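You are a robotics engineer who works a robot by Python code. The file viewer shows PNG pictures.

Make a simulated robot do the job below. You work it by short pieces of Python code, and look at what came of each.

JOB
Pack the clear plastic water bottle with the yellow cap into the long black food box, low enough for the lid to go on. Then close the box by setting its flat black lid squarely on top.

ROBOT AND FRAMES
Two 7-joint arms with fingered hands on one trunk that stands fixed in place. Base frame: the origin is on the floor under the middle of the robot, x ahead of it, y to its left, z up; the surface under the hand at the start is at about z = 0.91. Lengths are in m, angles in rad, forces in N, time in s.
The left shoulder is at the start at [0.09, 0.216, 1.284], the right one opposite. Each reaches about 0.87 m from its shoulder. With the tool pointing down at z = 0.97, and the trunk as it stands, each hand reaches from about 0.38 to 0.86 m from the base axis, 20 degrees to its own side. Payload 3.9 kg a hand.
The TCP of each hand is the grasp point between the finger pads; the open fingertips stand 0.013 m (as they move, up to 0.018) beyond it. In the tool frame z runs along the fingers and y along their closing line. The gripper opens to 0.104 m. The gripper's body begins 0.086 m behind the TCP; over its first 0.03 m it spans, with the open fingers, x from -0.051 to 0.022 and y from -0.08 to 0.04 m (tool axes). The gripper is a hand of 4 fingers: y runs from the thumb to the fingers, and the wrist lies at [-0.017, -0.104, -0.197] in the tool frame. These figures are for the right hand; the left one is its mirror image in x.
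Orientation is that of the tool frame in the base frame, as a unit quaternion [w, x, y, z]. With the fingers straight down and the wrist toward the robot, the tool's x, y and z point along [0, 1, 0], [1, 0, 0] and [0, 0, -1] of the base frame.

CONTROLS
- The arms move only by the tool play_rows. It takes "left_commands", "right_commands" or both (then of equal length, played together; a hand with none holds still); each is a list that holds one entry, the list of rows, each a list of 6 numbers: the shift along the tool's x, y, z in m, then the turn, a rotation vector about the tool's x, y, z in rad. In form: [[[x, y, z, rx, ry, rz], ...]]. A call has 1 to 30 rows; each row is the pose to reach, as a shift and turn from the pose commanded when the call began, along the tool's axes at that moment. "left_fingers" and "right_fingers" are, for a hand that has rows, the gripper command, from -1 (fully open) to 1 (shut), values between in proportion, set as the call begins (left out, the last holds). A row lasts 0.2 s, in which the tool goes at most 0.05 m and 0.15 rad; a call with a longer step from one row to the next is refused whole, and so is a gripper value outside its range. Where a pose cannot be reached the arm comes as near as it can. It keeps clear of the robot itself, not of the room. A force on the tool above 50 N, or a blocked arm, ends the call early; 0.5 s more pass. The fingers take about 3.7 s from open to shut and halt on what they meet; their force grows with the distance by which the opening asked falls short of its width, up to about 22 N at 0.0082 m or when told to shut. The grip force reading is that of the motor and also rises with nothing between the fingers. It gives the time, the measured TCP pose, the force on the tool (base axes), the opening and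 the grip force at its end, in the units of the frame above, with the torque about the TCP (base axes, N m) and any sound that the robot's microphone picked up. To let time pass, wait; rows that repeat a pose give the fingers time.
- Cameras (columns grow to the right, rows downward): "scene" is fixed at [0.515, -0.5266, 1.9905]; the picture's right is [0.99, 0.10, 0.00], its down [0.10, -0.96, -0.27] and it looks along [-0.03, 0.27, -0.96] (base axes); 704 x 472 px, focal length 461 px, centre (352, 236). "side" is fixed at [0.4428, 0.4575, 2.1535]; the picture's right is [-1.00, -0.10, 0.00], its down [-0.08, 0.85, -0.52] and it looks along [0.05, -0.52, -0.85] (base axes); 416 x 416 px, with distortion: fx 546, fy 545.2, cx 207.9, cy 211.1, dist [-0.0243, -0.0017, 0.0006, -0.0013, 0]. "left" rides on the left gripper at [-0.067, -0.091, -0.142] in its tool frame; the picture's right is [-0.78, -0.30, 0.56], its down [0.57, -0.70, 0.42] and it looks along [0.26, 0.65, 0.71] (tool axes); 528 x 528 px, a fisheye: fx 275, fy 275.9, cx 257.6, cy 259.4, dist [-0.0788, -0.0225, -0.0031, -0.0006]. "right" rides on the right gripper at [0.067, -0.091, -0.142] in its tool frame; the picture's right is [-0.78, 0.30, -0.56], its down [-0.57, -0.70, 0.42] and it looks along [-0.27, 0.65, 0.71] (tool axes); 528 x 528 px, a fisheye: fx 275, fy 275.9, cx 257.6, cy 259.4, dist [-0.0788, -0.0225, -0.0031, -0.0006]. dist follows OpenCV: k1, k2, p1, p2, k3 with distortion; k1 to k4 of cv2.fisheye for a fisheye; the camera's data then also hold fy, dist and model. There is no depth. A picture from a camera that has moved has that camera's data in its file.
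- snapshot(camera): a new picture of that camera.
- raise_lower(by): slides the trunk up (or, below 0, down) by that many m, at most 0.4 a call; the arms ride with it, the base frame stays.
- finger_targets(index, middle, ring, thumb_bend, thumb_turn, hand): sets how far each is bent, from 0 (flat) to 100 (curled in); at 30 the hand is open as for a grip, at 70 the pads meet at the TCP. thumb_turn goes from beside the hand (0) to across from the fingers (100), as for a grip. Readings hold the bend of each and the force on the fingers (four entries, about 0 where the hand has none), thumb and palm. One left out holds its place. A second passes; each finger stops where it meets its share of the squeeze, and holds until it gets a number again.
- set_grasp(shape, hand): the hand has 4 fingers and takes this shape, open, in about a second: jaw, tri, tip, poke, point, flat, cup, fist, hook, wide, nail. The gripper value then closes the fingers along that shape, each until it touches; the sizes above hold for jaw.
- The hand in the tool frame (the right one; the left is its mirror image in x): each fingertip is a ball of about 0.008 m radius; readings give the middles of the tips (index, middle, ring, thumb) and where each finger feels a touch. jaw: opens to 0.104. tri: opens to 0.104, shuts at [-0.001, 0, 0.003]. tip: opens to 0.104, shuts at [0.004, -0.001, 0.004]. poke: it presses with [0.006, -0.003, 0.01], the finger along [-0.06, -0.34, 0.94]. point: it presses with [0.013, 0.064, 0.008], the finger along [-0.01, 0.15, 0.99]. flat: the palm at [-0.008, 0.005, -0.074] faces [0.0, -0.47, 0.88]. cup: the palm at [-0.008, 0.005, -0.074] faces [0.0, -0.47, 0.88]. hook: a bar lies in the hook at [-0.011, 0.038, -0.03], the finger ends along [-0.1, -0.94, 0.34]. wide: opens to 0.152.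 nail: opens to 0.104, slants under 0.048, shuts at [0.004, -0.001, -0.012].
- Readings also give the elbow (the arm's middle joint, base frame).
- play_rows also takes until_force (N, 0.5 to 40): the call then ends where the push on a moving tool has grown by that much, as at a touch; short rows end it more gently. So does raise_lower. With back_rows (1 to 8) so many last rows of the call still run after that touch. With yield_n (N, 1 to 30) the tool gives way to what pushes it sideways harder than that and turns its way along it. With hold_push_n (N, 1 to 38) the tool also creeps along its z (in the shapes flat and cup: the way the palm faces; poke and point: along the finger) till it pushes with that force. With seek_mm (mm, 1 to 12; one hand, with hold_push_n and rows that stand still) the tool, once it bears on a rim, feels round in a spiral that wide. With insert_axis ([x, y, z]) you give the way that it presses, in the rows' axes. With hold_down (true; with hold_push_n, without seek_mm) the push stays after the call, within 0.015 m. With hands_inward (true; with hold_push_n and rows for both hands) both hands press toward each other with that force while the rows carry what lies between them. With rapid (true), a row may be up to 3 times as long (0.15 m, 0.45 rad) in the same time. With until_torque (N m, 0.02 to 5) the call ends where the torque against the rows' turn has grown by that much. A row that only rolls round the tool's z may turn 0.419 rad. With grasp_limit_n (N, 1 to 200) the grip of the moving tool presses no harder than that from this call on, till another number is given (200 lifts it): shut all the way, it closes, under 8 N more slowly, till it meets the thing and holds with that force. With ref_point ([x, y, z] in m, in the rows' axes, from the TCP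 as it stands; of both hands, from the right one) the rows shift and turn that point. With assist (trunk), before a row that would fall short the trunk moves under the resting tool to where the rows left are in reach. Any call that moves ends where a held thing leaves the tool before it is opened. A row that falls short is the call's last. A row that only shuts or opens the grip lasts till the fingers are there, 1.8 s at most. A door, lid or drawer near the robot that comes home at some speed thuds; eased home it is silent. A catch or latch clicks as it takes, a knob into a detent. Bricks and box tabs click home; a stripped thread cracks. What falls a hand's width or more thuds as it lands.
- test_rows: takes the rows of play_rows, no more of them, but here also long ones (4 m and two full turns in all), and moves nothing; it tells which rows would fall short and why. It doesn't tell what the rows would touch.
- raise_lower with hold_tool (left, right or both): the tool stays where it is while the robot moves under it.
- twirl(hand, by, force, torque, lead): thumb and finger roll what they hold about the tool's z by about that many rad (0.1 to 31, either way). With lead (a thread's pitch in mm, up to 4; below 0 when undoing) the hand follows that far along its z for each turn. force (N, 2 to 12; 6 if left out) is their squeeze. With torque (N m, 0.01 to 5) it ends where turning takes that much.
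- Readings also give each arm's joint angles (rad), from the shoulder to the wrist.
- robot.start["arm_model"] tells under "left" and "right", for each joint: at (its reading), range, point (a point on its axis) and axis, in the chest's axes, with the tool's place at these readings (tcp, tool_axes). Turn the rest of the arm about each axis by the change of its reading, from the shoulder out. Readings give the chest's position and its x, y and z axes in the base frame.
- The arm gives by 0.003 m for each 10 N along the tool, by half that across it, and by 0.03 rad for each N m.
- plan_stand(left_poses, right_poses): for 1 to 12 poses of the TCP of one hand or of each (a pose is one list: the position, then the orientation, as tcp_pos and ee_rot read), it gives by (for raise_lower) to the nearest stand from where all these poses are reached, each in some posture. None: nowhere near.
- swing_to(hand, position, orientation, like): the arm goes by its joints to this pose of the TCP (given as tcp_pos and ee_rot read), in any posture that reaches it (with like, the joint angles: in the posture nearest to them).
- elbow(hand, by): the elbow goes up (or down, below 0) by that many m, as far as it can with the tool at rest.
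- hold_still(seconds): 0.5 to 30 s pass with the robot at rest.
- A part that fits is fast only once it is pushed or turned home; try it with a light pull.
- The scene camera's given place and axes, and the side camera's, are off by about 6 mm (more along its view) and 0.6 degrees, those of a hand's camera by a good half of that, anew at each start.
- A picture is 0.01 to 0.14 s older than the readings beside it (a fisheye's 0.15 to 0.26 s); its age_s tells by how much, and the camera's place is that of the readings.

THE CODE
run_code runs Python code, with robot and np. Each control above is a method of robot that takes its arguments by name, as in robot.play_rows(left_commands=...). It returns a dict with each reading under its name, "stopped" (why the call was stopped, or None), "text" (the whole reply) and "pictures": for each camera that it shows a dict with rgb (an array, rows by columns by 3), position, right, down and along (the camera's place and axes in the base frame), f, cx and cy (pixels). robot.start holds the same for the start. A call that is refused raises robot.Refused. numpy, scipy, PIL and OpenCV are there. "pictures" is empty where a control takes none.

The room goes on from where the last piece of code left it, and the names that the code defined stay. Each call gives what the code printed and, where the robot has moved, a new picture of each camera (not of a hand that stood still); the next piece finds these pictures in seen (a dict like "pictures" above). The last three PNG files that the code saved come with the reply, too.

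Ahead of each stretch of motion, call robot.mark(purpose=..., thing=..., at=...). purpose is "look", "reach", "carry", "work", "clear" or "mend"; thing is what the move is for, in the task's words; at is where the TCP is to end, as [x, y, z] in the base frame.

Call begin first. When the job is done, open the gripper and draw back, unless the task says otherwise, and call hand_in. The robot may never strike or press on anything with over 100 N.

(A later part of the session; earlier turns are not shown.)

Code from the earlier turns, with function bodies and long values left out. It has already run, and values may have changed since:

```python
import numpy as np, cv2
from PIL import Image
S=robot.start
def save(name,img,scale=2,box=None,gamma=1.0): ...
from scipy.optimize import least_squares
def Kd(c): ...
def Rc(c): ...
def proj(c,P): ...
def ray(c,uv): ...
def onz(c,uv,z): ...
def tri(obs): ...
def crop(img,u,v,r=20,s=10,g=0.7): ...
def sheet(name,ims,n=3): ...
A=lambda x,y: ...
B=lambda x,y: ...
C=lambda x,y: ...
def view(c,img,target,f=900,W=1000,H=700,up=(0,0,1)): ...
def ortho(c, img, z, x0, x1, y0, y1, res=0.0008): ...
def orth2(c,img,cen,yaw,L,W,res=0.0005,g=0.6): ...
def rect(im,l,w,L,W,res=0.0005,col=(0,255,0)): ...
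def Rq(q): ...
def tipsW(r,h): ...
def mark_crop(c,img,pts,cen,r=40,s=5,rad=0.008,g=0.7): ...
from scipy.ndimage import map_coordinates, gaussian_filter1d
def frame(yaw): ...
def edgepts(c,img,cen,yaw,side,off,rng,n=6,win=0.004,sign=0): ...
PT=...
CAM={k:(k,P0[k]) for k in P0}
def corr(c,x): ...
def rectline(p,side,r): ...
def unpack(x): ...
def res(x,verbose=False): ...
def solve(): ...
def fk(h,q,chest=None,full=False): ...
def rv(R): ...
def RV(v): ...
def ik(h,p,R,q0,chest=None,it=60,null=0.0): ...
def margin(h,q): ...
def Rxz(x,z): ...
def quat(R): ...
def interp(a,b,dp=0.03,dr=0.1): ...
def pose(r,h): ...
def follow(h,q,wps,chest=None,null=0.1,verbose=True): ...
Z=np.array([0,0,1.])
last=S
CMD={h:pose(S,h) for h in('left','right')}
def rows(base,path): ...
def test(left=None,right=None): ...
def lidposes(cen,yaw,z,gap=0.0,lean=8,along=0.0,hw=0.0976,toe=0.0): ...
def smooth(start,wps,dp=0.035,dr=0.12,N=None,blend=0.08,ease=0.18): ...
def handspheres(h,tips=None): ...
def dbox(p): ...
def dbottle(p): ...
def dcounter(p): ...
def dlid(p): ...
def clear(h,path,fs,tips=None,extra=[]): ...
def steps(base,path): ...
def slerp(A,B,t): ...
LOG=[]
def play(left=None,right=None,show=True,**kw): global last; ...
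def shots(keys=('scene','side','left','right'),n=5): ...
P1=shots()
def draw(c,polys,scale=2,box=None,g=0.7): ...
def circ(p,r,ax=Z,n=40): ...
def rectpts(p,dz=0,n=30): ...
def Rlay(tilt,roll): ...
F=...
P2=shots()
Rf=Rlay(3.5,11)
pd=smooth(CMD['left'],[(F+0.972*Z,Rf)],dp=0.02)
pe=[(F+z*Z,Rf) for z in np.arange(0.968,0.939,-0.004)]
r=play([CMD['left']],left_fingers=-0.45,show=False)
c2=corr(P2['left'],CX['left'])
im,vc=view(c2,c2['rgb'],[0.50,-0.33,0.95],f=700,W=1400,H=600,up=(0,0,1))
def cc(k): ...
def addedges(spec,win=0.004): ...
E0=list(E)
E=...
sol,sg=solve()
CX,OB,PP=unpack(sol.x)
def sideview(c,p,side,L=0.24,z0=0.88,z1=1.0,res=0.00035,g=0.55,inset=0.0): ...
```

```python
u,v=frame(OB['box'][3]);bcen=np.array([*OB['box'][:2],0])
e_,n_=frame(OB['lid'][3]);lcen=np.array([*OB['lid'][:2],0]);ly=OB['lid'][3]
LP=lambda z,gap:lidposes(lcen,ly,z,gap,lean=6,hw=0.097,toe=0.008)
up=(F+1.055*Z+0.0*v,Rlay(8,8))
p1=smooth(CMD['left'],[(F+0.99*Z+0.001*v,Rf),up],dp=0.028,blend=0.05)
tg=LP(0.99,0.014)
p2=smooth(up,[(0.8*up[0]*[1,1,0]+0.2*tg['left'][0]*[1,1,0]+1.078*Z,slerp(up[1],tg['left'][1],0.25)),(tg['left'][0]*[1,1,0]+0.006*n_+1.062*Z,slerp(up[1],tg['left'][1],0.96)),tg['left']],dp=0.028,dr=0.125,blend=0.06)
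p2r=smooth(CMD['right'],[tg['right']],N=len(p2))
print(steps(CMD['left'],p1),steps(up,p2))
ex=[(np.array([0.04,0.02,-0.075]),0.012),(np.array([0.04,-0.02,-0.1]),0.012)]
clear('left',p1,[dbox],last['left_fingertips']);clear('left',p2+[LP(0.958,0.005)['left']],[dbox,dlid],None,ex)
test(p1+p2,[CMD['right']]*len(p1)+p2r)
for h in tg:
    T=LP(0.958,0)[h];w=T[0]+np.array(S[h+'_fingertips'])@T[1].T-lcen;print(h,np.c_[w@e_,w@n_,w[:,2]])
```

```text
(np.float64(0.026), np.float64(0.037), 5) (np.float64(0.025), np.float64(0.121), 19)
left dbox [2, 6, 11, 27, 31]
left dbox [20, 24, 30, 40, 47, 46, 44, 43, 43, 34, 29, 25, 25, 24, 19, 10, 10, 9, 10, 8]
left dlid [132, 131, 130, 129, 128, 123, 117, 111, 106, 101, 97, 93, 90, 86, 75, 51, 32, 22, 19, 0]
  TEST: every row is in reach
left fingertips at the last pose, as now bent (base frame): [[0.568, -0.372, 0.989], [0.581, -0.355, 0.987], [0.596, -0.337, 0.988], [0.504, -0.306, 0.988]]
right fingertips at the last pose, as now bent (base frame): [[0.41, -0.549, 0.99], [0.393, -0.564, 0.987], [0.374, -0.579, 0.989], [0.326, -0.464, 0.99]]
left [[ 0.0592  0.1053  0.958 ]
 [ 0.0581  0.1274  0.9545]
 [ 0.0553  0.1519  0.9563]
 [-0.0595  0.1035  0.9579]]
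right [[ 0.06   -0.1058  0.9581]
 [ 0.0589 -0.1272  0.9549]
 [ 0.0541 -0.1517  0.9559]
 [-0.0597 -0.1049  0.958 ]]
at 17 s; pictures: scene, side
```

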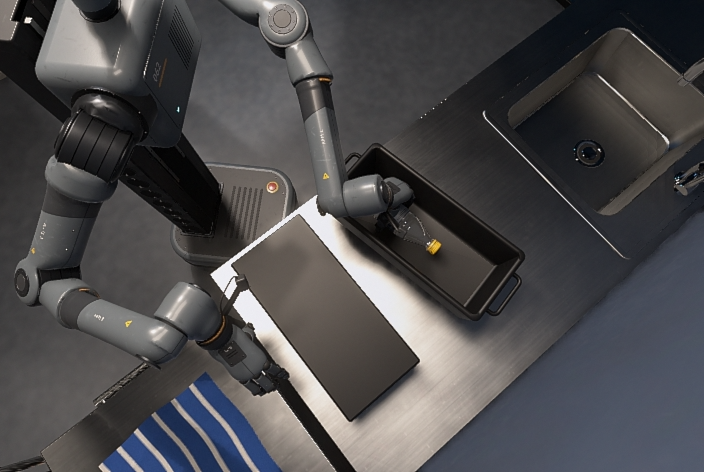

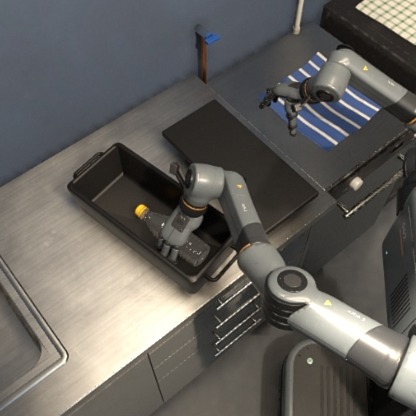

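```python
tg=LP(0.959,0.008)
p2=smooth(up,[(0.8*up[0]*[1,1,0]+0.2*tg['left'][0]*[1,1,0]+1.078*Z,slerp(up[1],tg['left'][1],0.25)),(tg['left'][0]*[1,1,0]+0.003*n_+1.062*Z,slerp(up[1],tg['left'][1],0.96)),(tg['left'][0]+0.03*Z+0.002*n_,tg['left'][1]),tg['left']],dp=0.028,dr=0.125,blend=0.06)
p2r=smooth(CMD['right'],[LP(0.985,0.013)['right'],tg['right']],N=len(p2))
clear('left',p2,[dbox,dlid],None,ex)
t=test(p1+p2,[CMD['right']]*len(p1)+p2r)
if 'every row' in t['text']:
    r=play(p1,show=False);print(r['stopped'],r['left_ft_force'])
    if not r['stopped'] and abs(r['left_ft_force'][2])<2:
        robot.mark(purpose='reach',thing='flat black lid',at=tg['left'][0].tolist())
        r=play(p2,p2r,left_fingers=-1.0)
```

```text
left dbox [20, 24, 30, 40, 46, 46, 44, 44, 40, 32, 27, 25, 25, 26, 22, 17, 13, 12, 7, 5]
left dlid [132, 131, 129, 129, 127, 122, 115, 109, 104, 99, 95, 91, 88, 84, 69, 44, 19, 5, 2, 2]
  TEST: every row is in reach
left fingertips at the last pose, as now bent (base frame): [[0.563, -0.376, 0.958], [0.577, -0.359, 0.956], [0.592, -0.341, 0.957], [0.5, -0.31, 0.957]]
right fingertips at the last pose, as now bent (base frame): [[0.414, -0.545, 0.959], [0.397, -0.56, 0.956], [0.378, -0.575, 0.958], [0.33, -0.46, 0.959]]
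left err mm [-0.6  0.4 -0.6] rad [ 0.002 -0.007 -0.002]
None [-0.4, 0.0, -0.1]
left err mm [-0.3  0.4 -0.9] rad [ 0.001 -0.004  0.003]
right err mm [-0.6  0.7 -2.4] rad [-0.007  0.005  0.001]
time_s: 23.1
left_tcp_pos: [0.5353, -0.3393, 0.9595]
left_ee_rot: [0.026, 0.9, 0.432, -0.044]
left_ft_force: [0.5, 0.3, -0.4]
left_ft_torque: [0.0, 0.02, -0.02]
left_width: 0.103
left_grip_force: 0.0
left_shape: jaw
left_bend: [31.0, 30.0, 30.0, 29.0, 98.0]
left_finger forces: [0.0, 0.0, 0.0, 0.1, 0.0, 0.0]
left_fingertips: [[-0.0121, 0.0567, 0.0029], [0.0109, 0.0602, 0.0041], [0.0354, 0.0598, 0.0002], [0.0, -0.0601, 0.0014]]
left_joint angles: [1.632, -0.159, -1.702, 0.956, 1.194, -0.684, 1.103]
left_elbow: [0.3365, 0.0663, 1.2489]
right_tcp_pos: [0.3669, -0.5073, 0.958]
right_ee_rot: [-0.012, 0.941, 0.334, 0.047]
right_ft_force: [-0.7, 0.2, 0.1]
right_ft_torque: [0.02, 0.01, 0.03]
right_width: 0.1037
right_grip_force: 0.0
right_shape: jaw
right_bend: [30.0, 30.0, 30.0, 30.0, 98.0]
right_finger forces: [0.0, 0.0, 0.0, 0.0, 0.0, 0.0]
right_fingertips: [[0.0112, 0.0594, 0.0029], [-0.0104, 0.0605, 0.0038], [-0.0354, 0.06, -0.0004], [-0.0004, -0.0597, 0.001]]
right_joint angles: [-0.592, 0.719, 0.672, 2.149, -2.517, 1.304, -2.407]
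right_elbow: [-0.0638, -0.4178, 1.0908]
left joints allow a turn about the tool's z of: [0.349, 0.0]
right joints allow a turn about the tool's z of: [5.585, -0.524]
trunk travel left (down, up): [-0.715, 0.225]
chest position: [0.0007, 0.0001, 1.2617]
chest axes: [[1.0, 0.0, -0.0002], [0.0, 1.0, 0.0003], [0.0002, -0.0003, 1.0]]
at 23 s; pictures: scene, right, left, side
```

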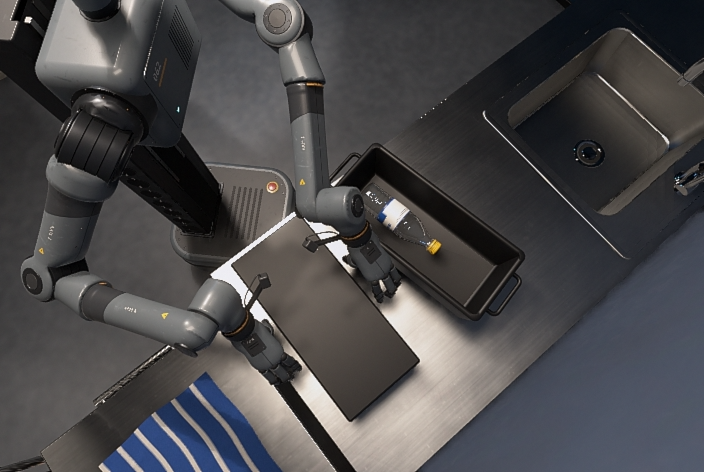

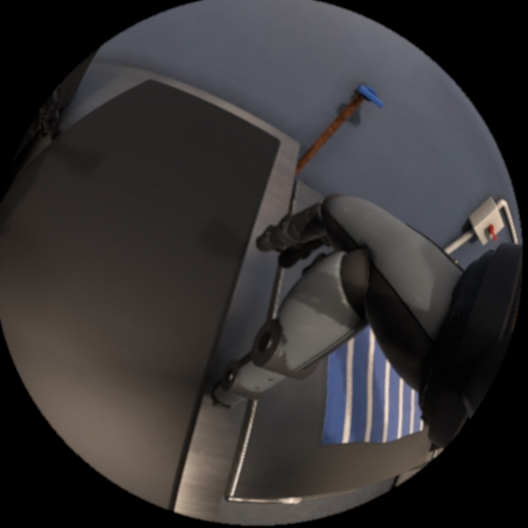

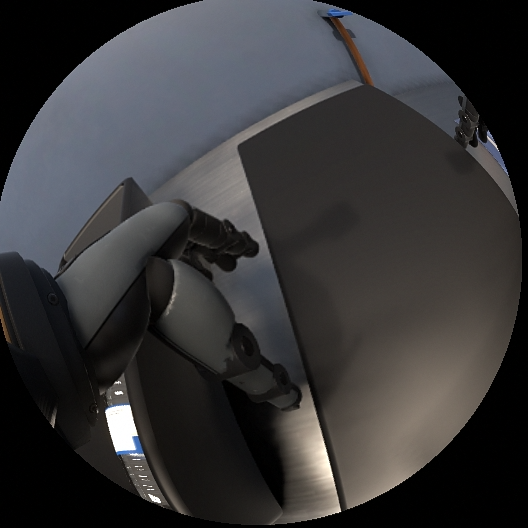

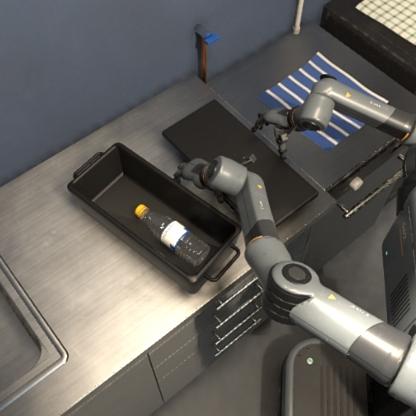

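```python
P3=shots()
CAM.update({'left3':('left',P3['left']),'right3':('right',P3['right'])})
E1=list(E)
E=E1+addedges([('lid','left3','L',(-.13,.19)),('lid','left3','far',(-.08,.08)),('lid','left3','R',(0.1,.19)),('lid','left3','R',(0.0,.04)),('lid','right3','R',(-.13,.19)),('lid','right3','far',(-.08,.08)),('lid','right3','L',(0.11,.19))],0.004)
sol,sg=solve(); rr=res(sol.x); print(rr[-20:].round(1))
CX,OB,PP=unpack(sol.x); print(CX,OB,np.degrees([OB['lid'][3],OB['box'][3]]),sg[24:39],sep='\n')
u,v=frame(OB['box'][3]);bcen=np.array([*OB['box'][:2],0])
e_,n_=frame(OB['lid'][3]);lcen=np.array([*OB['lid'][:2],0]);ly=OB['lid'][3]
def tipsin(r,cen,yaw):
    e,n=frame(yaw)
    for h in('left','right'):
        w=(tipsW(r,h)-cen)[[0,3]];print(h,'index,thumb',np.c_[w@e,w@n,w[:,2]].ravel(),'F',r[h+'_finger forces'],'ft',r.get(h+'_mean force',r[h+'_ft_force']))
tipsin(last,lcen,ly)
# has the box moved?
for k,ref in(('scene',P1),('side',P1)):
    for s,rng in ((('L',(0.0,.19)),('far',(0.05,.08)),('near',(0.055,.08))) if k=='scene' else (('R',(0.08,.19)),('far',(-.085,-.05)))):
        p=OB['box'];off=p[4] if s in('far','near') else p[5]
        print(k,s,[np.round(1000*(np.array(edgepts(corr(Q[k],CX[k]),Q[k]['rgb'],p[:3]-[0,0,.004],p[3],s,off,rng,2,sign=1)[1])-off),1) for Q in(ref,P3)])
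sheet('a.png',[mark_crop(cc(h+'3'),P3[h]['rgb'],tipsW(last,h),np.array(last[h+'_tcp_pos']),110,3,g=0.5) for h in('left','right')],2)
```

```text
lid left3 L [-0.6 -0.6 -0.6 -0.6 -0.6]
lid left3 far [-4. -4. -4.]
lid left3 R [-3.2]
lid left3 R [-3.2]
lid right3 R [ 0.2 -0.  -0.2 -0.2 -0.4]
lid right3 far [2.4 2.4 2.6]
lid right3 L [0.6]
[-0.2 -0.2 -0.1 -0.1 -0.1 -0.  -0.6 -0.6 -0.5 -0.7 -0.8  0.2  0.1 -0.
  0.1 -0.   0.2  0.3  0.4  0.2]
{'scene': array([ 0.0014,  0.0019,  0.0115,  0.0076, -0.0109, -0.0007]), 'side': array([ 0.0011,  0.0009,  0.0011,  0.0059,  0.0028, -0.0027]), 'left': array([ 0.0009, -0.0008, -0.0042,  0.0001,  0.0045,  0.0035]), 'right': array([-0.0001,  0.0033, -0.0016,  0.001 , -0.0024, -0.0013])}
{'lid': array([ 0.4522, -0.4245,  0.9677, -0.784 ,  0.2128,  0.0973]), 'box': array([ 0.65  , -0.2271,  1.0244, -0.5915,  0.2103,  0.095 ])}
[-44.9202 -33.8932]
[0.0009 0.001  0.0016 0.0025 0.0006 0.0003 0.0011 0.0007 0.0018 0.003
 0.0006 0.0005 0.0011 0.0008 0.0011]
left index,thumb [ 0.0564  0.1129  0.9583 -0.061   0.1124  0.9576] F [0.0, 0.0, 0.0, 0.1, 0.0, 0.0] ft [0.5, 0.3, -0.4]
right index,thumb [ 0.0584 -0.1137  0.9567 -0.0613 -0.1129  0.9564] F [0.0, 0.0, 0.0, 0.0, 0.0, 0.0] ft [-0.7, 0.2, 0.1]
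scene L [array([0.2, 0.4]), array([0.2, 0.4])]
scene far [array([-0.4, -0.2]), array([-0.4, -0.2])]
scene near [array([0.6, 0.4]), array([0.2, 0.2])]
side R [array([-0.4, -0.4]), array([-0.4, -0.4])]
side far [array([-0.8, -0.6]), array([-0.8, -0.6])]
at 23 s; pictures: a.png
```

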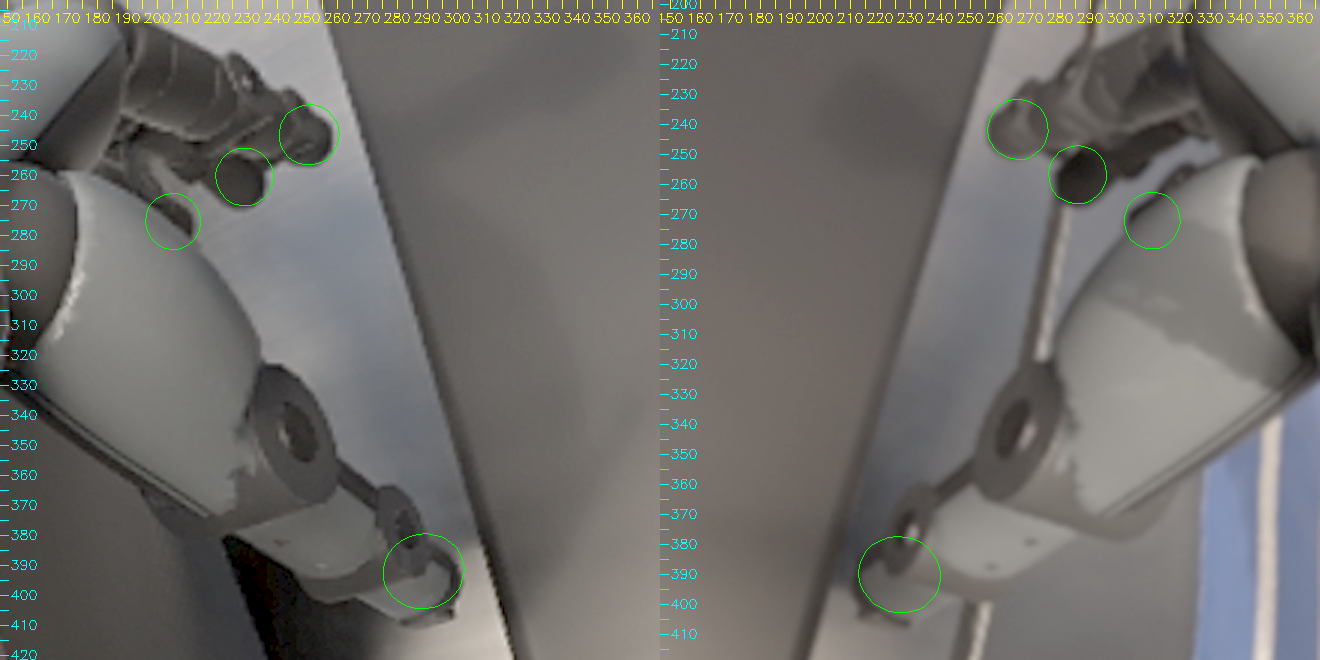

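```python
def midref():
    pl_,pr_=pose(last,'left'),pose(last,'right');return (pr_[1].T@((pl_[0]-pr_[0])/2)).tolist()
z6=[[[0.0]*6]*6]
r=robot.play_rows(left_commands=z6,right_commands=z6,hands_inward=True,hold_push_n=10.0,ref_point=midref());last=r;LOG.append(r)
print(r['text']);tipsin(r,lcen,ly)
```

```text
time_s: 24.8
left_tcp_pos: [0.5298, -0.3451, 0.9614]
left_ee_rot: [0.024, 0.9, 0.434, -0.041]
left_ft_force: [6.8, 8.4, 0.8]
left_mean force: [3.2, 4.25, -0.38]
left_ft_torque: [0.05, 0.03, -0.12]
left_width: 0.097
left_grip_force: 0.1
left_shape: jaw
left_bend: [31.0, 30.0, 30.0, 35.0, 99.0]
left_finger forces: [4.4, 0.0, 0.1, 0.0, 5.8, 0.1]
left_fingertips: [[-0.0113, 0.0582, 0.0028], [0.0109, 0.0602, 0.0041], [0.0354, 0.0598, 0.0002], [0.0018, -0.0587, 0.0009]]
left_touch: [[-0.018, 0.057, 0.0017], -, -, [-0.0052, -0.0593, -0.0021]]
left_joint angles: [1.635, -0.18, -1.698, 0.942, 1.187, -0.698, 1.115]
left_elbow: [0.332, 0.0586, 1.2491]
right_tcp_pos: [0.3748, -0.5008, 0.9596]
right_ee_rot: [-0.01, 0.943, 0.33, 0.046]
right_ft_force: [-6.8, -8.0, 0.8]
right_mean force: [-4.27, -4.21, 0.27]
right_ft_torque: [0.02, -0.05, 0.01]
right_width: 0.0967
right_grip_force: 0.1
right_shape: jaw
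right_bend: [30.0, 30.0, 30.0, 35.0, 99.0]
right_finger forces: [5.5, 0.1, 0.1, 0.1, 5.3, 0.0]
right_fingertips: [[0.0112, 0.0594, 0.0029], [-0.0104, 0.0605, 0.0038], [-0.0354, 0.06, -0.0004], [-0.0019, -0.0594, 0.0012]]
right_touch: [[0.0191, 0.0534, -0.01], -, -, [0.0066, -0.0589, -0.0028]]
right_joint angles: [-0.564, 0.733, 0.644, 2.152, -2.543, 1.328, -2.375]
right_elbow: [-0.0552, -0.4213, 1.0876]
left joints allow a turn about the tool's z of: [0.349, 0.0]
right joints allow a turn about the tool's z of: [0.873, -0.524]
trunk travel left (down, up): [-0.715, 0.225]
chest position: [0.0003, 0.0002, 1.2617]
chest axes: [[1.0, 0.0, 0.0001], [0.0, 1.0, 0.0002], [-0.0001, -0.0002, 1.0]]
left index,thumb [ 0.0581  0.1061  0.9601 -0.0596  0.1062  0.9599] F [4.4, 0.0, 0.1, 0.0, 5.8, 0.1] ft [3.2, 4.25, -0.38]
right index,thumb [ 0.0595 -0.1041  0.9584 -0.0601 -0.1037  0.9575] F [5.5, 0.1, 0.1, 0.1, 5.3, 0.0] ft [-4.27, -4.21, 0.27]
at 25 s; pictures: scene, right, left, side
```

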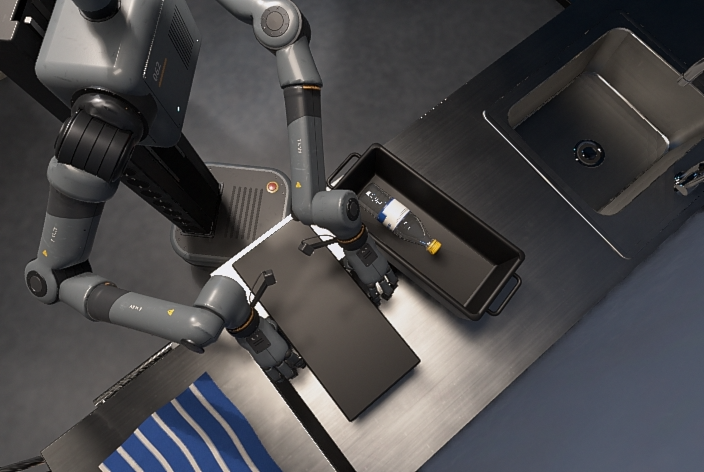

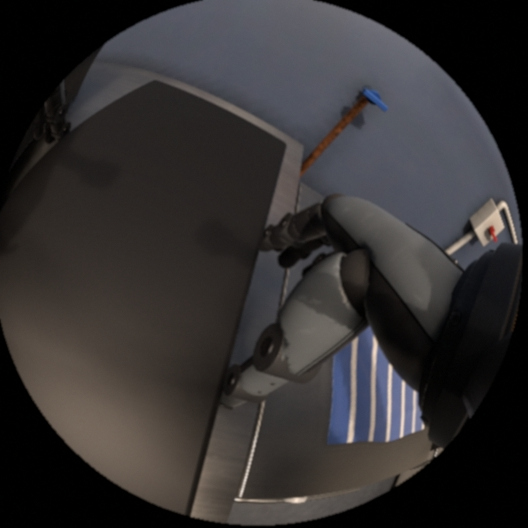

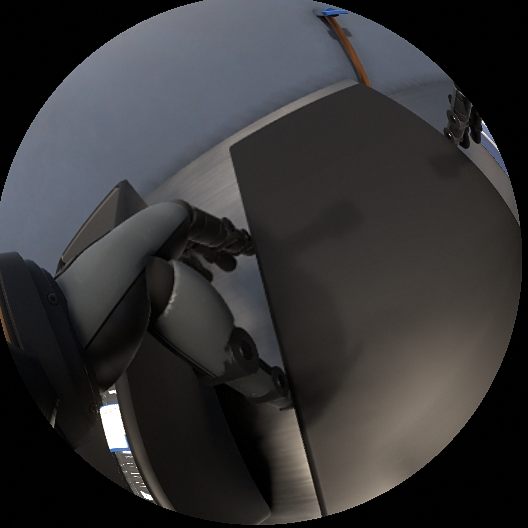

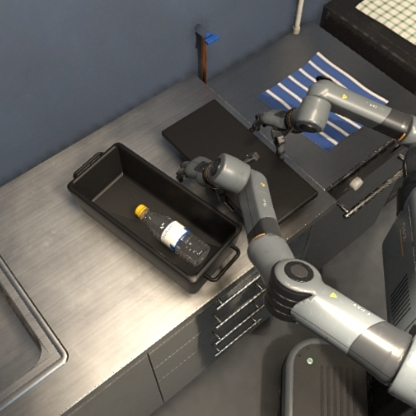

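```python
import re,json
def tipsfrom(text):
    return {h:np.array(json.loads(re.search(h+r' fingertips at the last pose[^:]*: (\[\[.*?\]\])',text).group(1))) for h in('left','right')}
def sync():
    def q(row): return tipsfrom(robot.test_rows(left_commands=[[row]],right_commands=[[row]])['text'])
    t0=q([0.]*6);ax=[]
    for i in range(3):
        row=[0.]*6;row[i]=-0.8;ax.append(q(row))
    for h in t0:
        M=np.array([(a_[h]-t0[h]).mean(0)/-0.8 for a_ in ax]).T;U,_,V=np.linalg.svd(M);R=U@V
        p=t0[h].mean(0)-R@np.mean(last[h+'_fingertips'],0);m=pose(last,h)
        print(h,'cmd-meas',(1000*(p-m[0])).round(1),rv(R@m[1].T),'cmd-tracked',rv(R@CMD[h][1].T));CMD[h]=(p,R)
sync()
def both(path,**kw):
    # path: list of (shift of the middle point, rotation vector), base axes
    global last
    cm={h+'_commands':[[list(map(float,np.r_[CMD[h][1].T@d,CMD[h][1].T@w])) for d,w in path]] for h in('left','right')}
    r=robot.play_rows(**cm,**kw);last=r;LOG.append(r);return r
place=lidposes(bcen,OB['box'][3],1.03,0,lean=6,hw=0.097)
robot.mark(purpose='carry',thing='flat black lid onto the food box',at=place['right'][0].tolist())
O3=np.zeros(3)
r=both([(z*Z,O3) for z in(0,0.001,0.003,0.007,0.012,0.017,0.02)],hands_inward=True,hold_push_n=14.0,ref_point=midref())
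print(r['text']);tipsin(r,lcen,ly)
```

```text
left cmd-meas [-3.2 -5.6  0. ] [-0.0075  0.0039 -0.0069] cmd-tracked [-0.0001 -0.0034  0.0001]
right cmd-meas [ 3.4  3.8 -0.3] [ 0.0075 -0.0037  0.0068] cmd-tracked [-0.0035  0.0022 -0.001 ]
time_s: 29.9
left_tcp_pos: [0.532, -0.3444, 0.9794]
left_ee_rot: [0.024, 0.903, 0.428, -0.039]
left_ft_force: [9.4, 11.3, -2.3]
left_ft_torque: [0.03, 0.02, -0.55]
left_width: 0.0911
left_grip_force: 0.1
left_shape: jaw
left_bend: [30.0, 30.0, 30.0, 40.0, 98.0]
left_finger forces: [2.6, 0.0, 0.0, 0.0, 11.7, 0.0]
left_fingertips: [[-0.0113, 0.0582, 0.0028], [0.0109, 0.0602, 0.0041], [0.0354, 0.0598, 0.0002], [0.0003, -0.0559, 0.0008]]
left_touch: [[-0.018, 0.056, 0.0018], -, -, [-0.0068, -0.0573, -0.0016]]
left_joint angles: [1.662, -0.148, -1.663, 0.981, 1.199, -0.723, 1.089]
left_elbow: [0.3366, 0.0617, 1.2563]
right_tcp_pos: [0.3763, -0.5002, 0.9773]
right_ee_rot: [-0.011, 0.941, 0.335, 0.044]
right_ft_force: [-9.3, -11.2, -2.1]
right_ft_torque: [-0.01, 0.06, 0.31]
right_width: 0.0903
right_grip_force: 0.1
right_shape: jaw
right_bend: [37.0, 30.0, 30.0, 40.0, 98.0]
right_finger forces: [4.4, 0.1, 0.1, 0.1, 9.7, 0.1]
right_fingertips: [[0.0108, 0.048, 0.0056], [-0.0104, 0.0605, 0.0038], [-0.0354, 0.06, -0.0004], [0.0014, -0.0572, 0.0015]]
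right_touch: [[0.0165, 0.0483, 0.0031], -, -, [0.007, -0.0579, -0.0017]]
right_joint angles: [-0.557, 0.763, 0.681, 2.166, -2.501, 1.37, -2.381]
right_elbow: [-0.0535, -0.4311, 1.094]
left joints allow a turn about the tool's z of: [0.524, 0.0]
right joints allow a turn about the tool's z of: [5.411, -0.524]
trunk travel left (down, up): [-0.715, 0.225]
chest position: [0.0011, -0.0003, 1.2617]
chest axes: [[1.0, 0.0, -0.0006], [0.0, 1.0, 0.0007], [0.0006, -0.0007, 1.0]]
left index,thumb [ 0.0591  0.1074  0.9782 -0.0556  0.1078  0.978 ] F [2.6, 0.0, 0.0, 0.0, 11.7, 0.0] ft [9.4, 11.3, -2.3]
right index,thumb [ 0.0487 -0.1009  0.9731 -0.057  -0.0998  0.9754] F [4.4, 0.1, 0.1, 0.1, 9.7, 0.1] ft [-9.3, -11.2, -2.1]
at 30 s; pictures: scene, right, left, side
```

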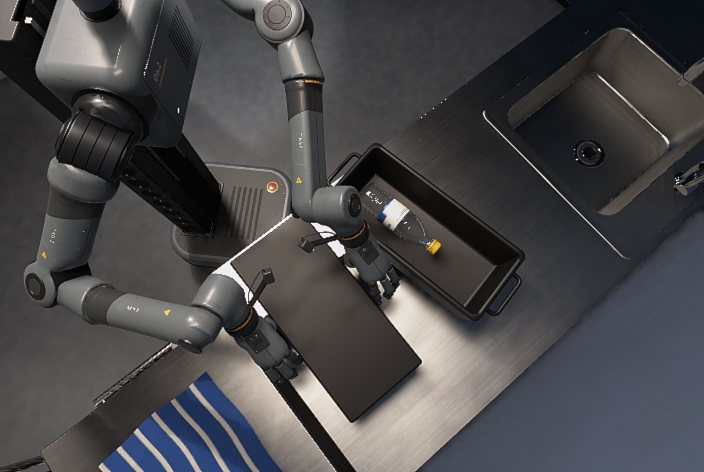

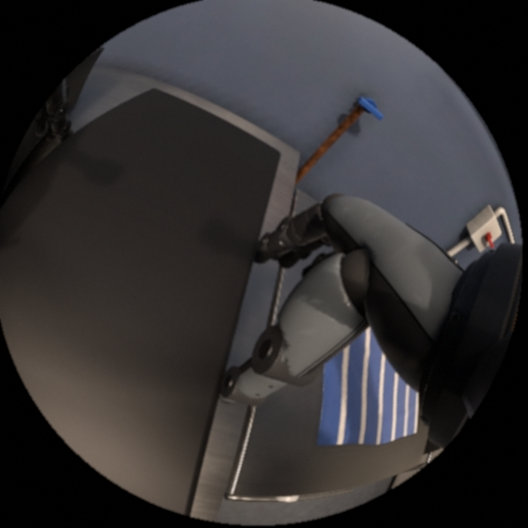

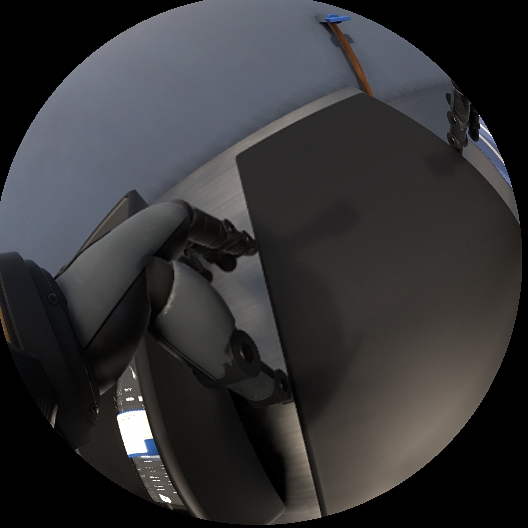

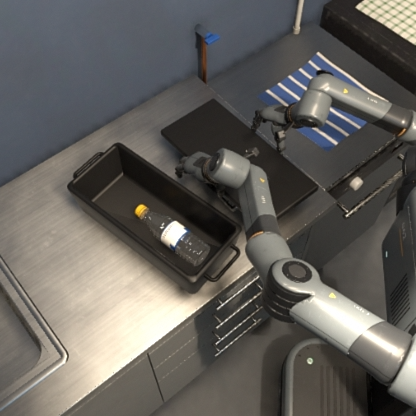

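```python
def both2(pathL,pathR,**kw):
    global last
    cm={h+'_commands':[[list(map(float,np.r_[CMD[h][1].T@d,CMD[h][1].T@w])) for d,w in pth]] for h,pth in(('left',pathL),('right',pathR))}
    r=robot.play_rows(**cm,**kw);last=r;LOG.append(r)
    for h,pth in(('left',pathL),('right',pathR)): CMD[h]=(CMD[h][0]+pth[-1][0],RV(pth[-1][1])@CMD[h][1])
    return r
zs=[0.001,0.004,0.009,0.016,0.022,0.025];ks=[0.35,0.7,1,1,1,1]
r=both2([(z*Z,-0.018*k*Z) for z,k in zip(zs,ks)],[(z*Z,0.015*k*Z) for z,k in zip(zs,ks)],hands_inward=True,hold_push_n=14.0,ref_point=midref())
print(r['text']);tipsin(r,lcen,ly)
```

```text
time_s: 33.8
left_tcp_pos: [0.5334, -0.345, 1.0041]
left_ee_rot: [0.023, 0.904, 0.424, -0.042]
left_ft_force: [9.3, 10.2, -1.9]
left_ft_torque: [0.05, 0.03, -0.35]
left_width: 0.0929
left_grip_force: 0.0
left_shape: jaw
left_bend: [30.0, 30.0, 30.0, 39.0, 97.0]
left_finger forces: [4.2, 0.0, 0.0, 0.0, 9.9, 0.1]
left_fingertips: [[-0.0113, 0.0582, 0.0028], [0.0109, 0.0602, 0.0041], [0.0354, 0.0598, 0.0002], [-0.0008, -0.0556, 0.0024]]
left_touch: [[-0.0183, 0.0571, 0.0022], -, -, [-0.0076, -0.0563, -0.0003]]
left_joint angles: [1.693, -0.122, -1.613, 1.004, 1.237, -0.757, 1.045]
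left_elbow: [0.3409, 0.0645, 1.2697]
right_tcp_pos: [0.3764, -0.5022, 1.0017]
right_ee_rot: [-0.012, 0.939, 0.341, 0.044]
right_ft_force: [-9.7, -10.0, -1.6]
right_ft_torque: [-0.05, -0.03, 0.21]
right_width: 0.089
right_grip_force: 0.1
right_shape: jaw
right_bend: [37.0, 30.0, 30.0, 40.0, 97.0]
right_finger forces: [5.3, 0.1, 0.0, 0.1, 8.9, 0.0]
right_fingertips: [[0.0117, 0.0504, 0.0054], [-0.0104, 0.0605, 0.0038], [-0.0354, 0.06, -0.0004], [0.0009, -0.0567, 0.0012]]
right_touch: [[0.0172, 0.0493, 0.0031], -, -, [0.0088, -0.057, -0.0022]]
right_joint angles: [-0.548, 0.799, 0.733, 2.173, -2.44, 1.414, -2.396]
right_elbow: [-0.0504, -0.4392, 1.1]
left joints allow a turn about the tool's z of: [0.524, 0.0]
right joints allow a turn about the tool's z of: [5.411, -0.524]
trunk travel left (down, up): [-0.715, 0.225]
chest position: [0.0011, -0.0002, 1.2617]
chest axes: [[1.0, 0.0, -0.0006], [0.0, 1.0, 0.0006], [0.0006, -0.0006, 1.0]]
left index,thumb [ 0.0604  0.1074  1.0027 -0.0539  0.1076  1.0015] F [4.2, 0.0, 0.0, 0.0, 9.9, 0.1] ft [9.3, 10.2, -1.9]
right index,thumb [ 0.0526 -0.101   0.9978 -0.0551 -0.1024  1.0002] F [5.3, 0.1, 0.0, 0.1, 8.9, 0.0] ft [-9.7, -10.0, -1.6]
at 34 s; pictures: scene, right, left, side
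```

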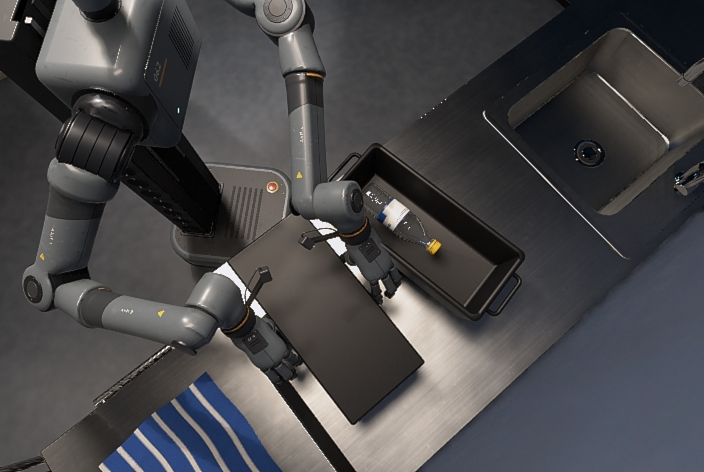

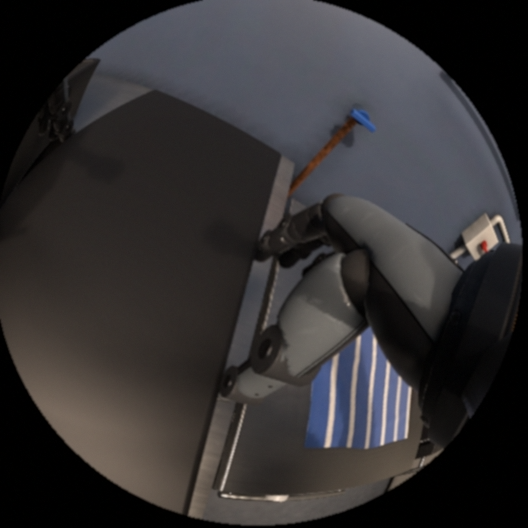

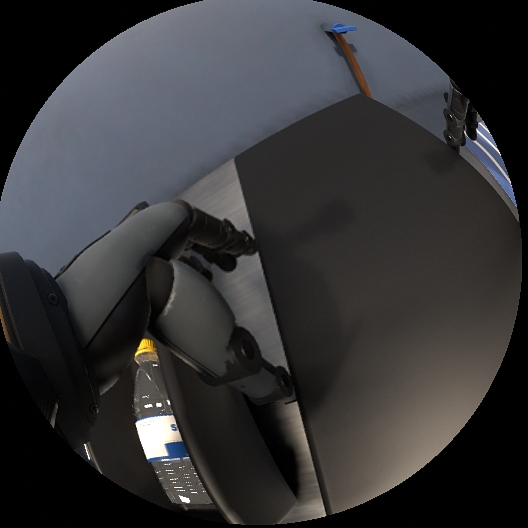

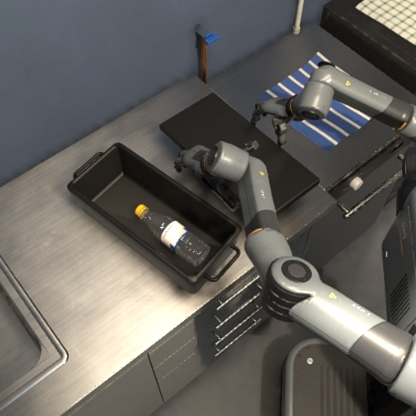

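```python
HL,HW=OB['lid'][4:6]
def lidline(x,side,r=0.002):
    R=RV([0,0,x[3]])@RV([x[4],x[5],0]);e,n,z=R.T
    N,T,h={'far':(e,n,HL),'near':(-e,n,HL),'L':(n,e,HW),'R':(-n,e,HW)}[side]
    return x[:3]-r*z+(h-r)*N,T,N
def edge6(c,x,side,rng,win):
    p,T,N=lidline(x,side);g=c['rgb'].astype(float).mean(2);n=max(1,min(5,int((rng[1]-rng[0])/0.04)));step=(rng[1]-rng[0])/n;out=[]
    for t in rng[0]+step*(np.arange(n)+.5):
        s=np.arange(-win-0.003,win+0.003,0.0002);tt=t+np.linspace(-.5,.5,21)*step
        uv=proj(c,(p+(s[:,None,None]+0.002)*N+tt[None,:,None]*T).reshape(-1,3))
        val=map_coordinates(g,[uv[:,1],uv[:,0]],order=1).reshape(len(s),-1).mean(1)
        d=gaussian_filter1d(val,4,order=1);d[np.abs(s)>win]=-1e9
        out.append(proj(c,p+(s[d.argmax()]+0.002)*N+t*T)[0])
    return out
def fitlid(pics,x0,spec,wins=(0.007,0.003)):
    cs={k:corr(pics[k],CX[k]) for k in pics};x=np.array(x0,float)
    for win in wins:
        ob=[(k,s,ray(cs[k],q)) for k,s,rng in spec for q in edge6(cs[k],x,s,rng,win)]
        def f(x):
            r=[]
            for k,s,d in ob:
                p,T,N=lidline(x,s);m=np.cross(d,T);m/=np.linalg.norm(m);m*=np.sign(m@N);r.append(((cs[k]['position']-p)@m-0.002)*1000)
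            return np.r_[r,(x-x0)/[.02,.02,.02,.1,.1,.1]]
        x=least_squares(f,x,loss='soft_l1',x_scale=0.01).x
    vv={}
    for (k,s,d),e in zip(ob,f(x)): vv.setdefault(k+' '+s,[]).append(round(float(e),1))
    print(vv);print('lid',x[:3],'yaw,roll,pitch deg',np.degrees(x[3:]));return x
P4=dict(seen)
sp=[('scene','far',(-.085,.085)),('scene','L',(.08,.2)),('scene','R',(.1,.2)),('scene','R',(-.2,-.17)),('scene','near',(-.08,.05)),('side','far',(-.08,.08)),('side','R',(.1,.2)),('left','L',(-.13,.19)),('left','far',(-.08,.08)),('right','R',(-.13,-.08)),('right','R',(.09,.19)),('right','far',(-.08,.08))]
x4=fitlid(P4,np.r_[0.455,-0.423,1.009,ly,0,0],sp)
Rl=RV([0,0,x4[3]])@RV([x4[4],x4[5],0])
for h in('left','right'): print(h,((tipsW(last,h)-x4[:3])@Rl)[[0,3]].ravel())
save('a.png',P4['side']['rgb'],7,(155,85,330,245),0.55)
```

```text
{'scene far': [0.4, 0.3, 0.2, -0.1], 'scene L': [-1.0, -1.3, -1.5], 'scene R': [-0.1, -0.0, -0.1], 'scene near': [0.8, -0.4, -0.6], 'side far': [-1.1, -1.5, -2.0, -2.4], 'side R': [-1.3, -1.1], 'left L': [0.7, 0.3, 0.0, -0.4, -0.8], 'left far': [1.6, 1.9, 0.1, 0.6], 'right R': [1.1, -1.7, -2.0], 'right far': [1.1, 0.7, -0.2, 0.4]}
lid [ 0.457  -0.4263  1.0112] yaw,roll,pitch deg [-44.9511   1.4697   2.36  ]
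left [ 0.0561  0.1051 -0.0089 -0.0581  0.1051 -0.0149]
right [ 0.0484 -0.1034 -0.0088 -0.0593 -0.1048 -0.0108]
at 34 s; pictures: a.png
```

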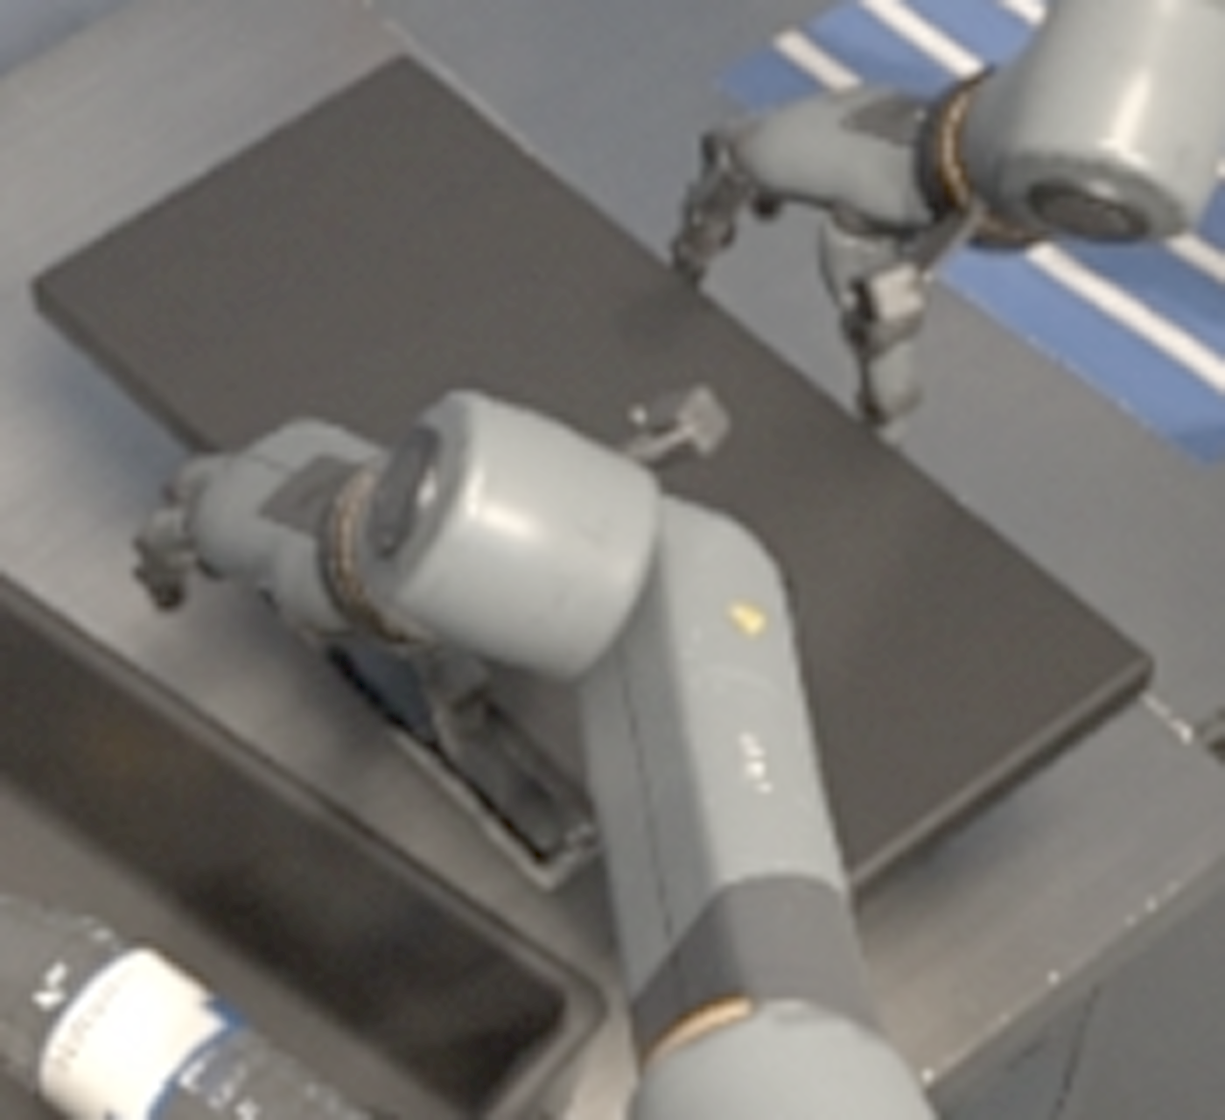

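```python
def lidR(x): return RV([0,0,x[3]])@RV([x[4],x[5],0])
def carry(x,path,toe=0.0,force=14.0,dry=False,**kw):
    mid=(pose(last,'left')[0]+pose(last,'right')[0])/2;R0=lidR(x);L_=[];R_=[]
    for i,(p,R) in enumerate(path):
        D=R@R0.T;d=p+D@(mid-x[:3])-mid;k=min(1,(i+1)/3)
        L_.append((d,rv(D@RV(-toe*k*Z))));R_.append((d,rv(D@RV(toe*k*Z))))
    if dry:
        cm={h+'_commands':[[list(map(float,np.r_[CMD[h][1].T@(mid+d+RV(w)@(pose(last,h)[0]-mid)-pose(last,h)[0]),CMD[h][1].T@w])) for d,w in pth]] for h,pth in(('left',L_),('right',R_))}
        return robot.test_rows(**cm)
    return both2(L_,R_,hands_inward=True,hold_push_n=force,ref_point=midref(),**kw)
xs=x4.copy();xs[4:]*=0.75
by=OB['box'][3];Rb=RV([0,0,by])
path=smooth((xs[:3],lidR(xs)),[(np.r_[xs[:2],1.082],RV([0,0,xs[3]])),(bcen+1.082*Z,Rb),(bcen+1.062*Z,Rb)],dp=0.023,blend=0.07,ease=0.22)
print(len(path));print(np.array([np.r_[(p-x4[:3])@n_,p[2]] for p,R in path]).T)
t=carry(xs,path,0.014,dry=True);print(t['text'])
if 'every row' in t['text']:
    r=carry(xs,path,0.014);print(r['text']);tipsin(r,bcen,by)
```

```text
21
[[0.     0.     0.     0.     0.0017 0.0138 0.0351 0.0575 0.0799 0.1023
  0.1247 0.1471 0.1695 0.1919 0.2143 0.2368 0.2578 0.271  0.2757 0.277
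  0.2773]
 [1.0142 1.0215 1.0337 1.0507 1.0706 1.0809 1.082  1.082  1.082  1.082
  1.082  1.082  1.082  1.082  1.082  1.082  1.0816 1.0779 1.0705 1.0646
  1.062 ]]
every row is in reach
left fingertips at the last pose, as now bent (base frame): [[0.75, -0.181, 1.056], [0.762, -0.161, 1.052], [0.774, -0.14, 1.053], [0.656, -0.114, 1.052]]
right fingertips at the last pose, as now bent (base frame): [[0.636, -0.336, 1.055], [0.63, -0.359, 1.055], [0.615, -0.378, 1.057], [0.546, -0.278, 1.054]]
time_s: 41.0
left_tcp_pos: [0.6866, -0.1685, 1.0539]
left_ee_rot: [0.05, 0.865, 0.496, -0.054]
left_ft_force: [2.0, 2.4, 1.5]
left_ft_torque: [-0.44, 0.4, -0.32]
left_width: 0.0963
left_grip_force: 0.0
left_shape: jaw
left_bend: [30.0, 30.0, 30.0, 36.0, 97.0]
left_finger forces: [0.0, 0.1, 0.1, 0.0, 0.0, 0.0]
left_fingertips: [[-0.0122, 0.0586, 0.0029], [0.0109, 0.0602, 0.0041], [0.0354, 0.0598, 0.0002], [-0.0001, -0.0603, 0.0008]]
left_joint angles: [1.571, 0.3, -1.457, 1.103, 1.306, -0.778, 0.787]
left_elbow: [0.3788, 0.1873, 1.2797]
right_tcp_pos: [0.6097, -0.2841, 1.0547]
right_ee_rot: [-0.002, 0.896, 0.441, 0.052]
right_ft_force: [-1.9, -2.1, 0.0]
right_ft_torque: [0.3, -0.33, 0.38]
right_width: 0.1026
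right_grip_force: 0.1
right_shape: jaw
right_bend: [33.0, 30.0, 30.0, 30.0, 97.0]
right_finger forces: [0.1, 0.0, 0.0, 0.0, 0.0, 0.0]
right_fingertips: [[0.0122, 0.0541, 0.0036], [-0.0104, 0.0605, 0.0038], [-0.0354, 0.06, -0.0004], [-0.0002, -0.0598, 0.0017]]
right_joint angles: [0.579, 0.962, -0.255, 1.81, -2.588, 1.628, -2.044]
right_elbow: [0.2321, -0.4382, 1.1458]
left joints allow a turn about the tool's z of: [0.698, -0.175]
right joints allow a turn about the tool's z of: [0.524, -0.873]
trunk travel left (down, up): [-0.715, 0.225]
chest position: [0.0007, 0.0004, 1.2617]
chest axes: [[1.0, -0.0001, -0.0002], [0.0001, 1.0, 0.0001], [0.0002, -0.0001, 1.0]]
left index,thumb [ 0.057   0.0604  1.0547 -0.0624  0.065   1.0511] F [0.0, 0.1, 0.1, 0.0, 0.0, 0.0] ft [2.0, 2.4, 1.5]
right index,thumb [ 0.0532 -0.0609  1.0546 -0.0612 -0.0659  1.0505] F [0.1, 0.0, 0.0, 0.0, 0.0, 0.0] ft [-1.9, -2.1, 0.0]
at 41 s; pictures: scene, right, left, side
```

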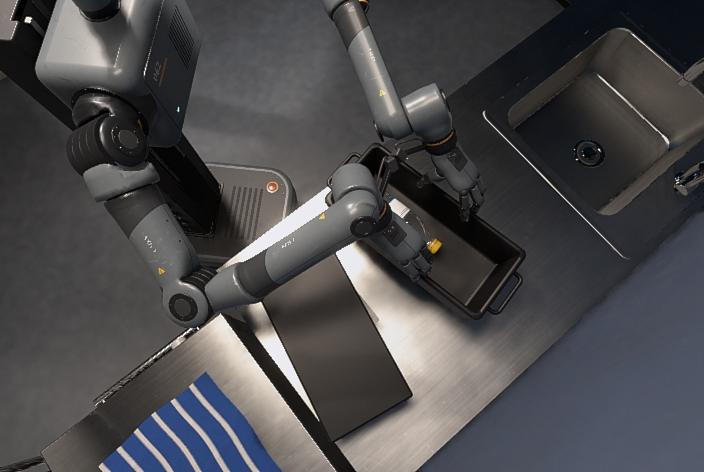

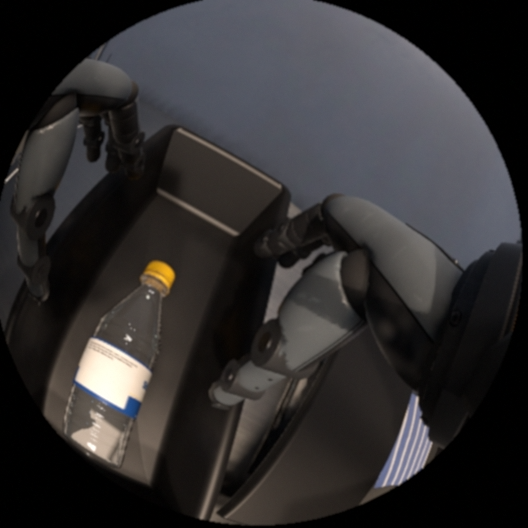

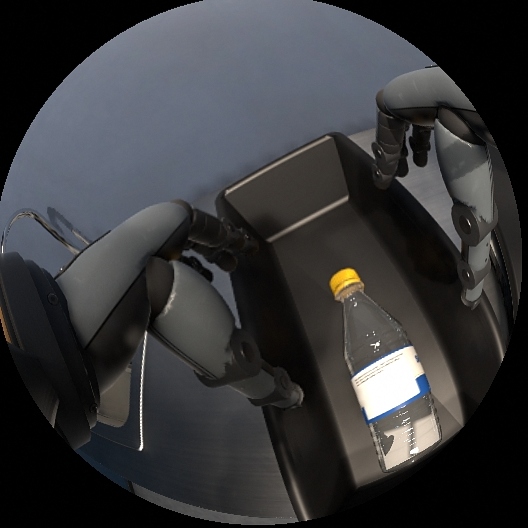

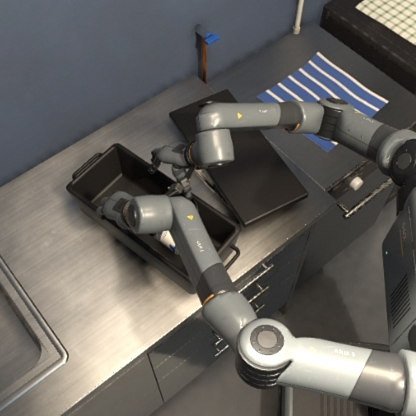

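```python
P5=shots()
save('a.png',P5['scene']['rgb'],4,(200,170,500,460),0.65)
save('b.png',P5['side']['rgb'],6,(150,75,345,255),0.55)
save('c.png',P5['right']['rgb'],4.5,(180,300,440,528),0.5)
```

```text
at 50 s; pictures: a.png, b.png, c.png
```

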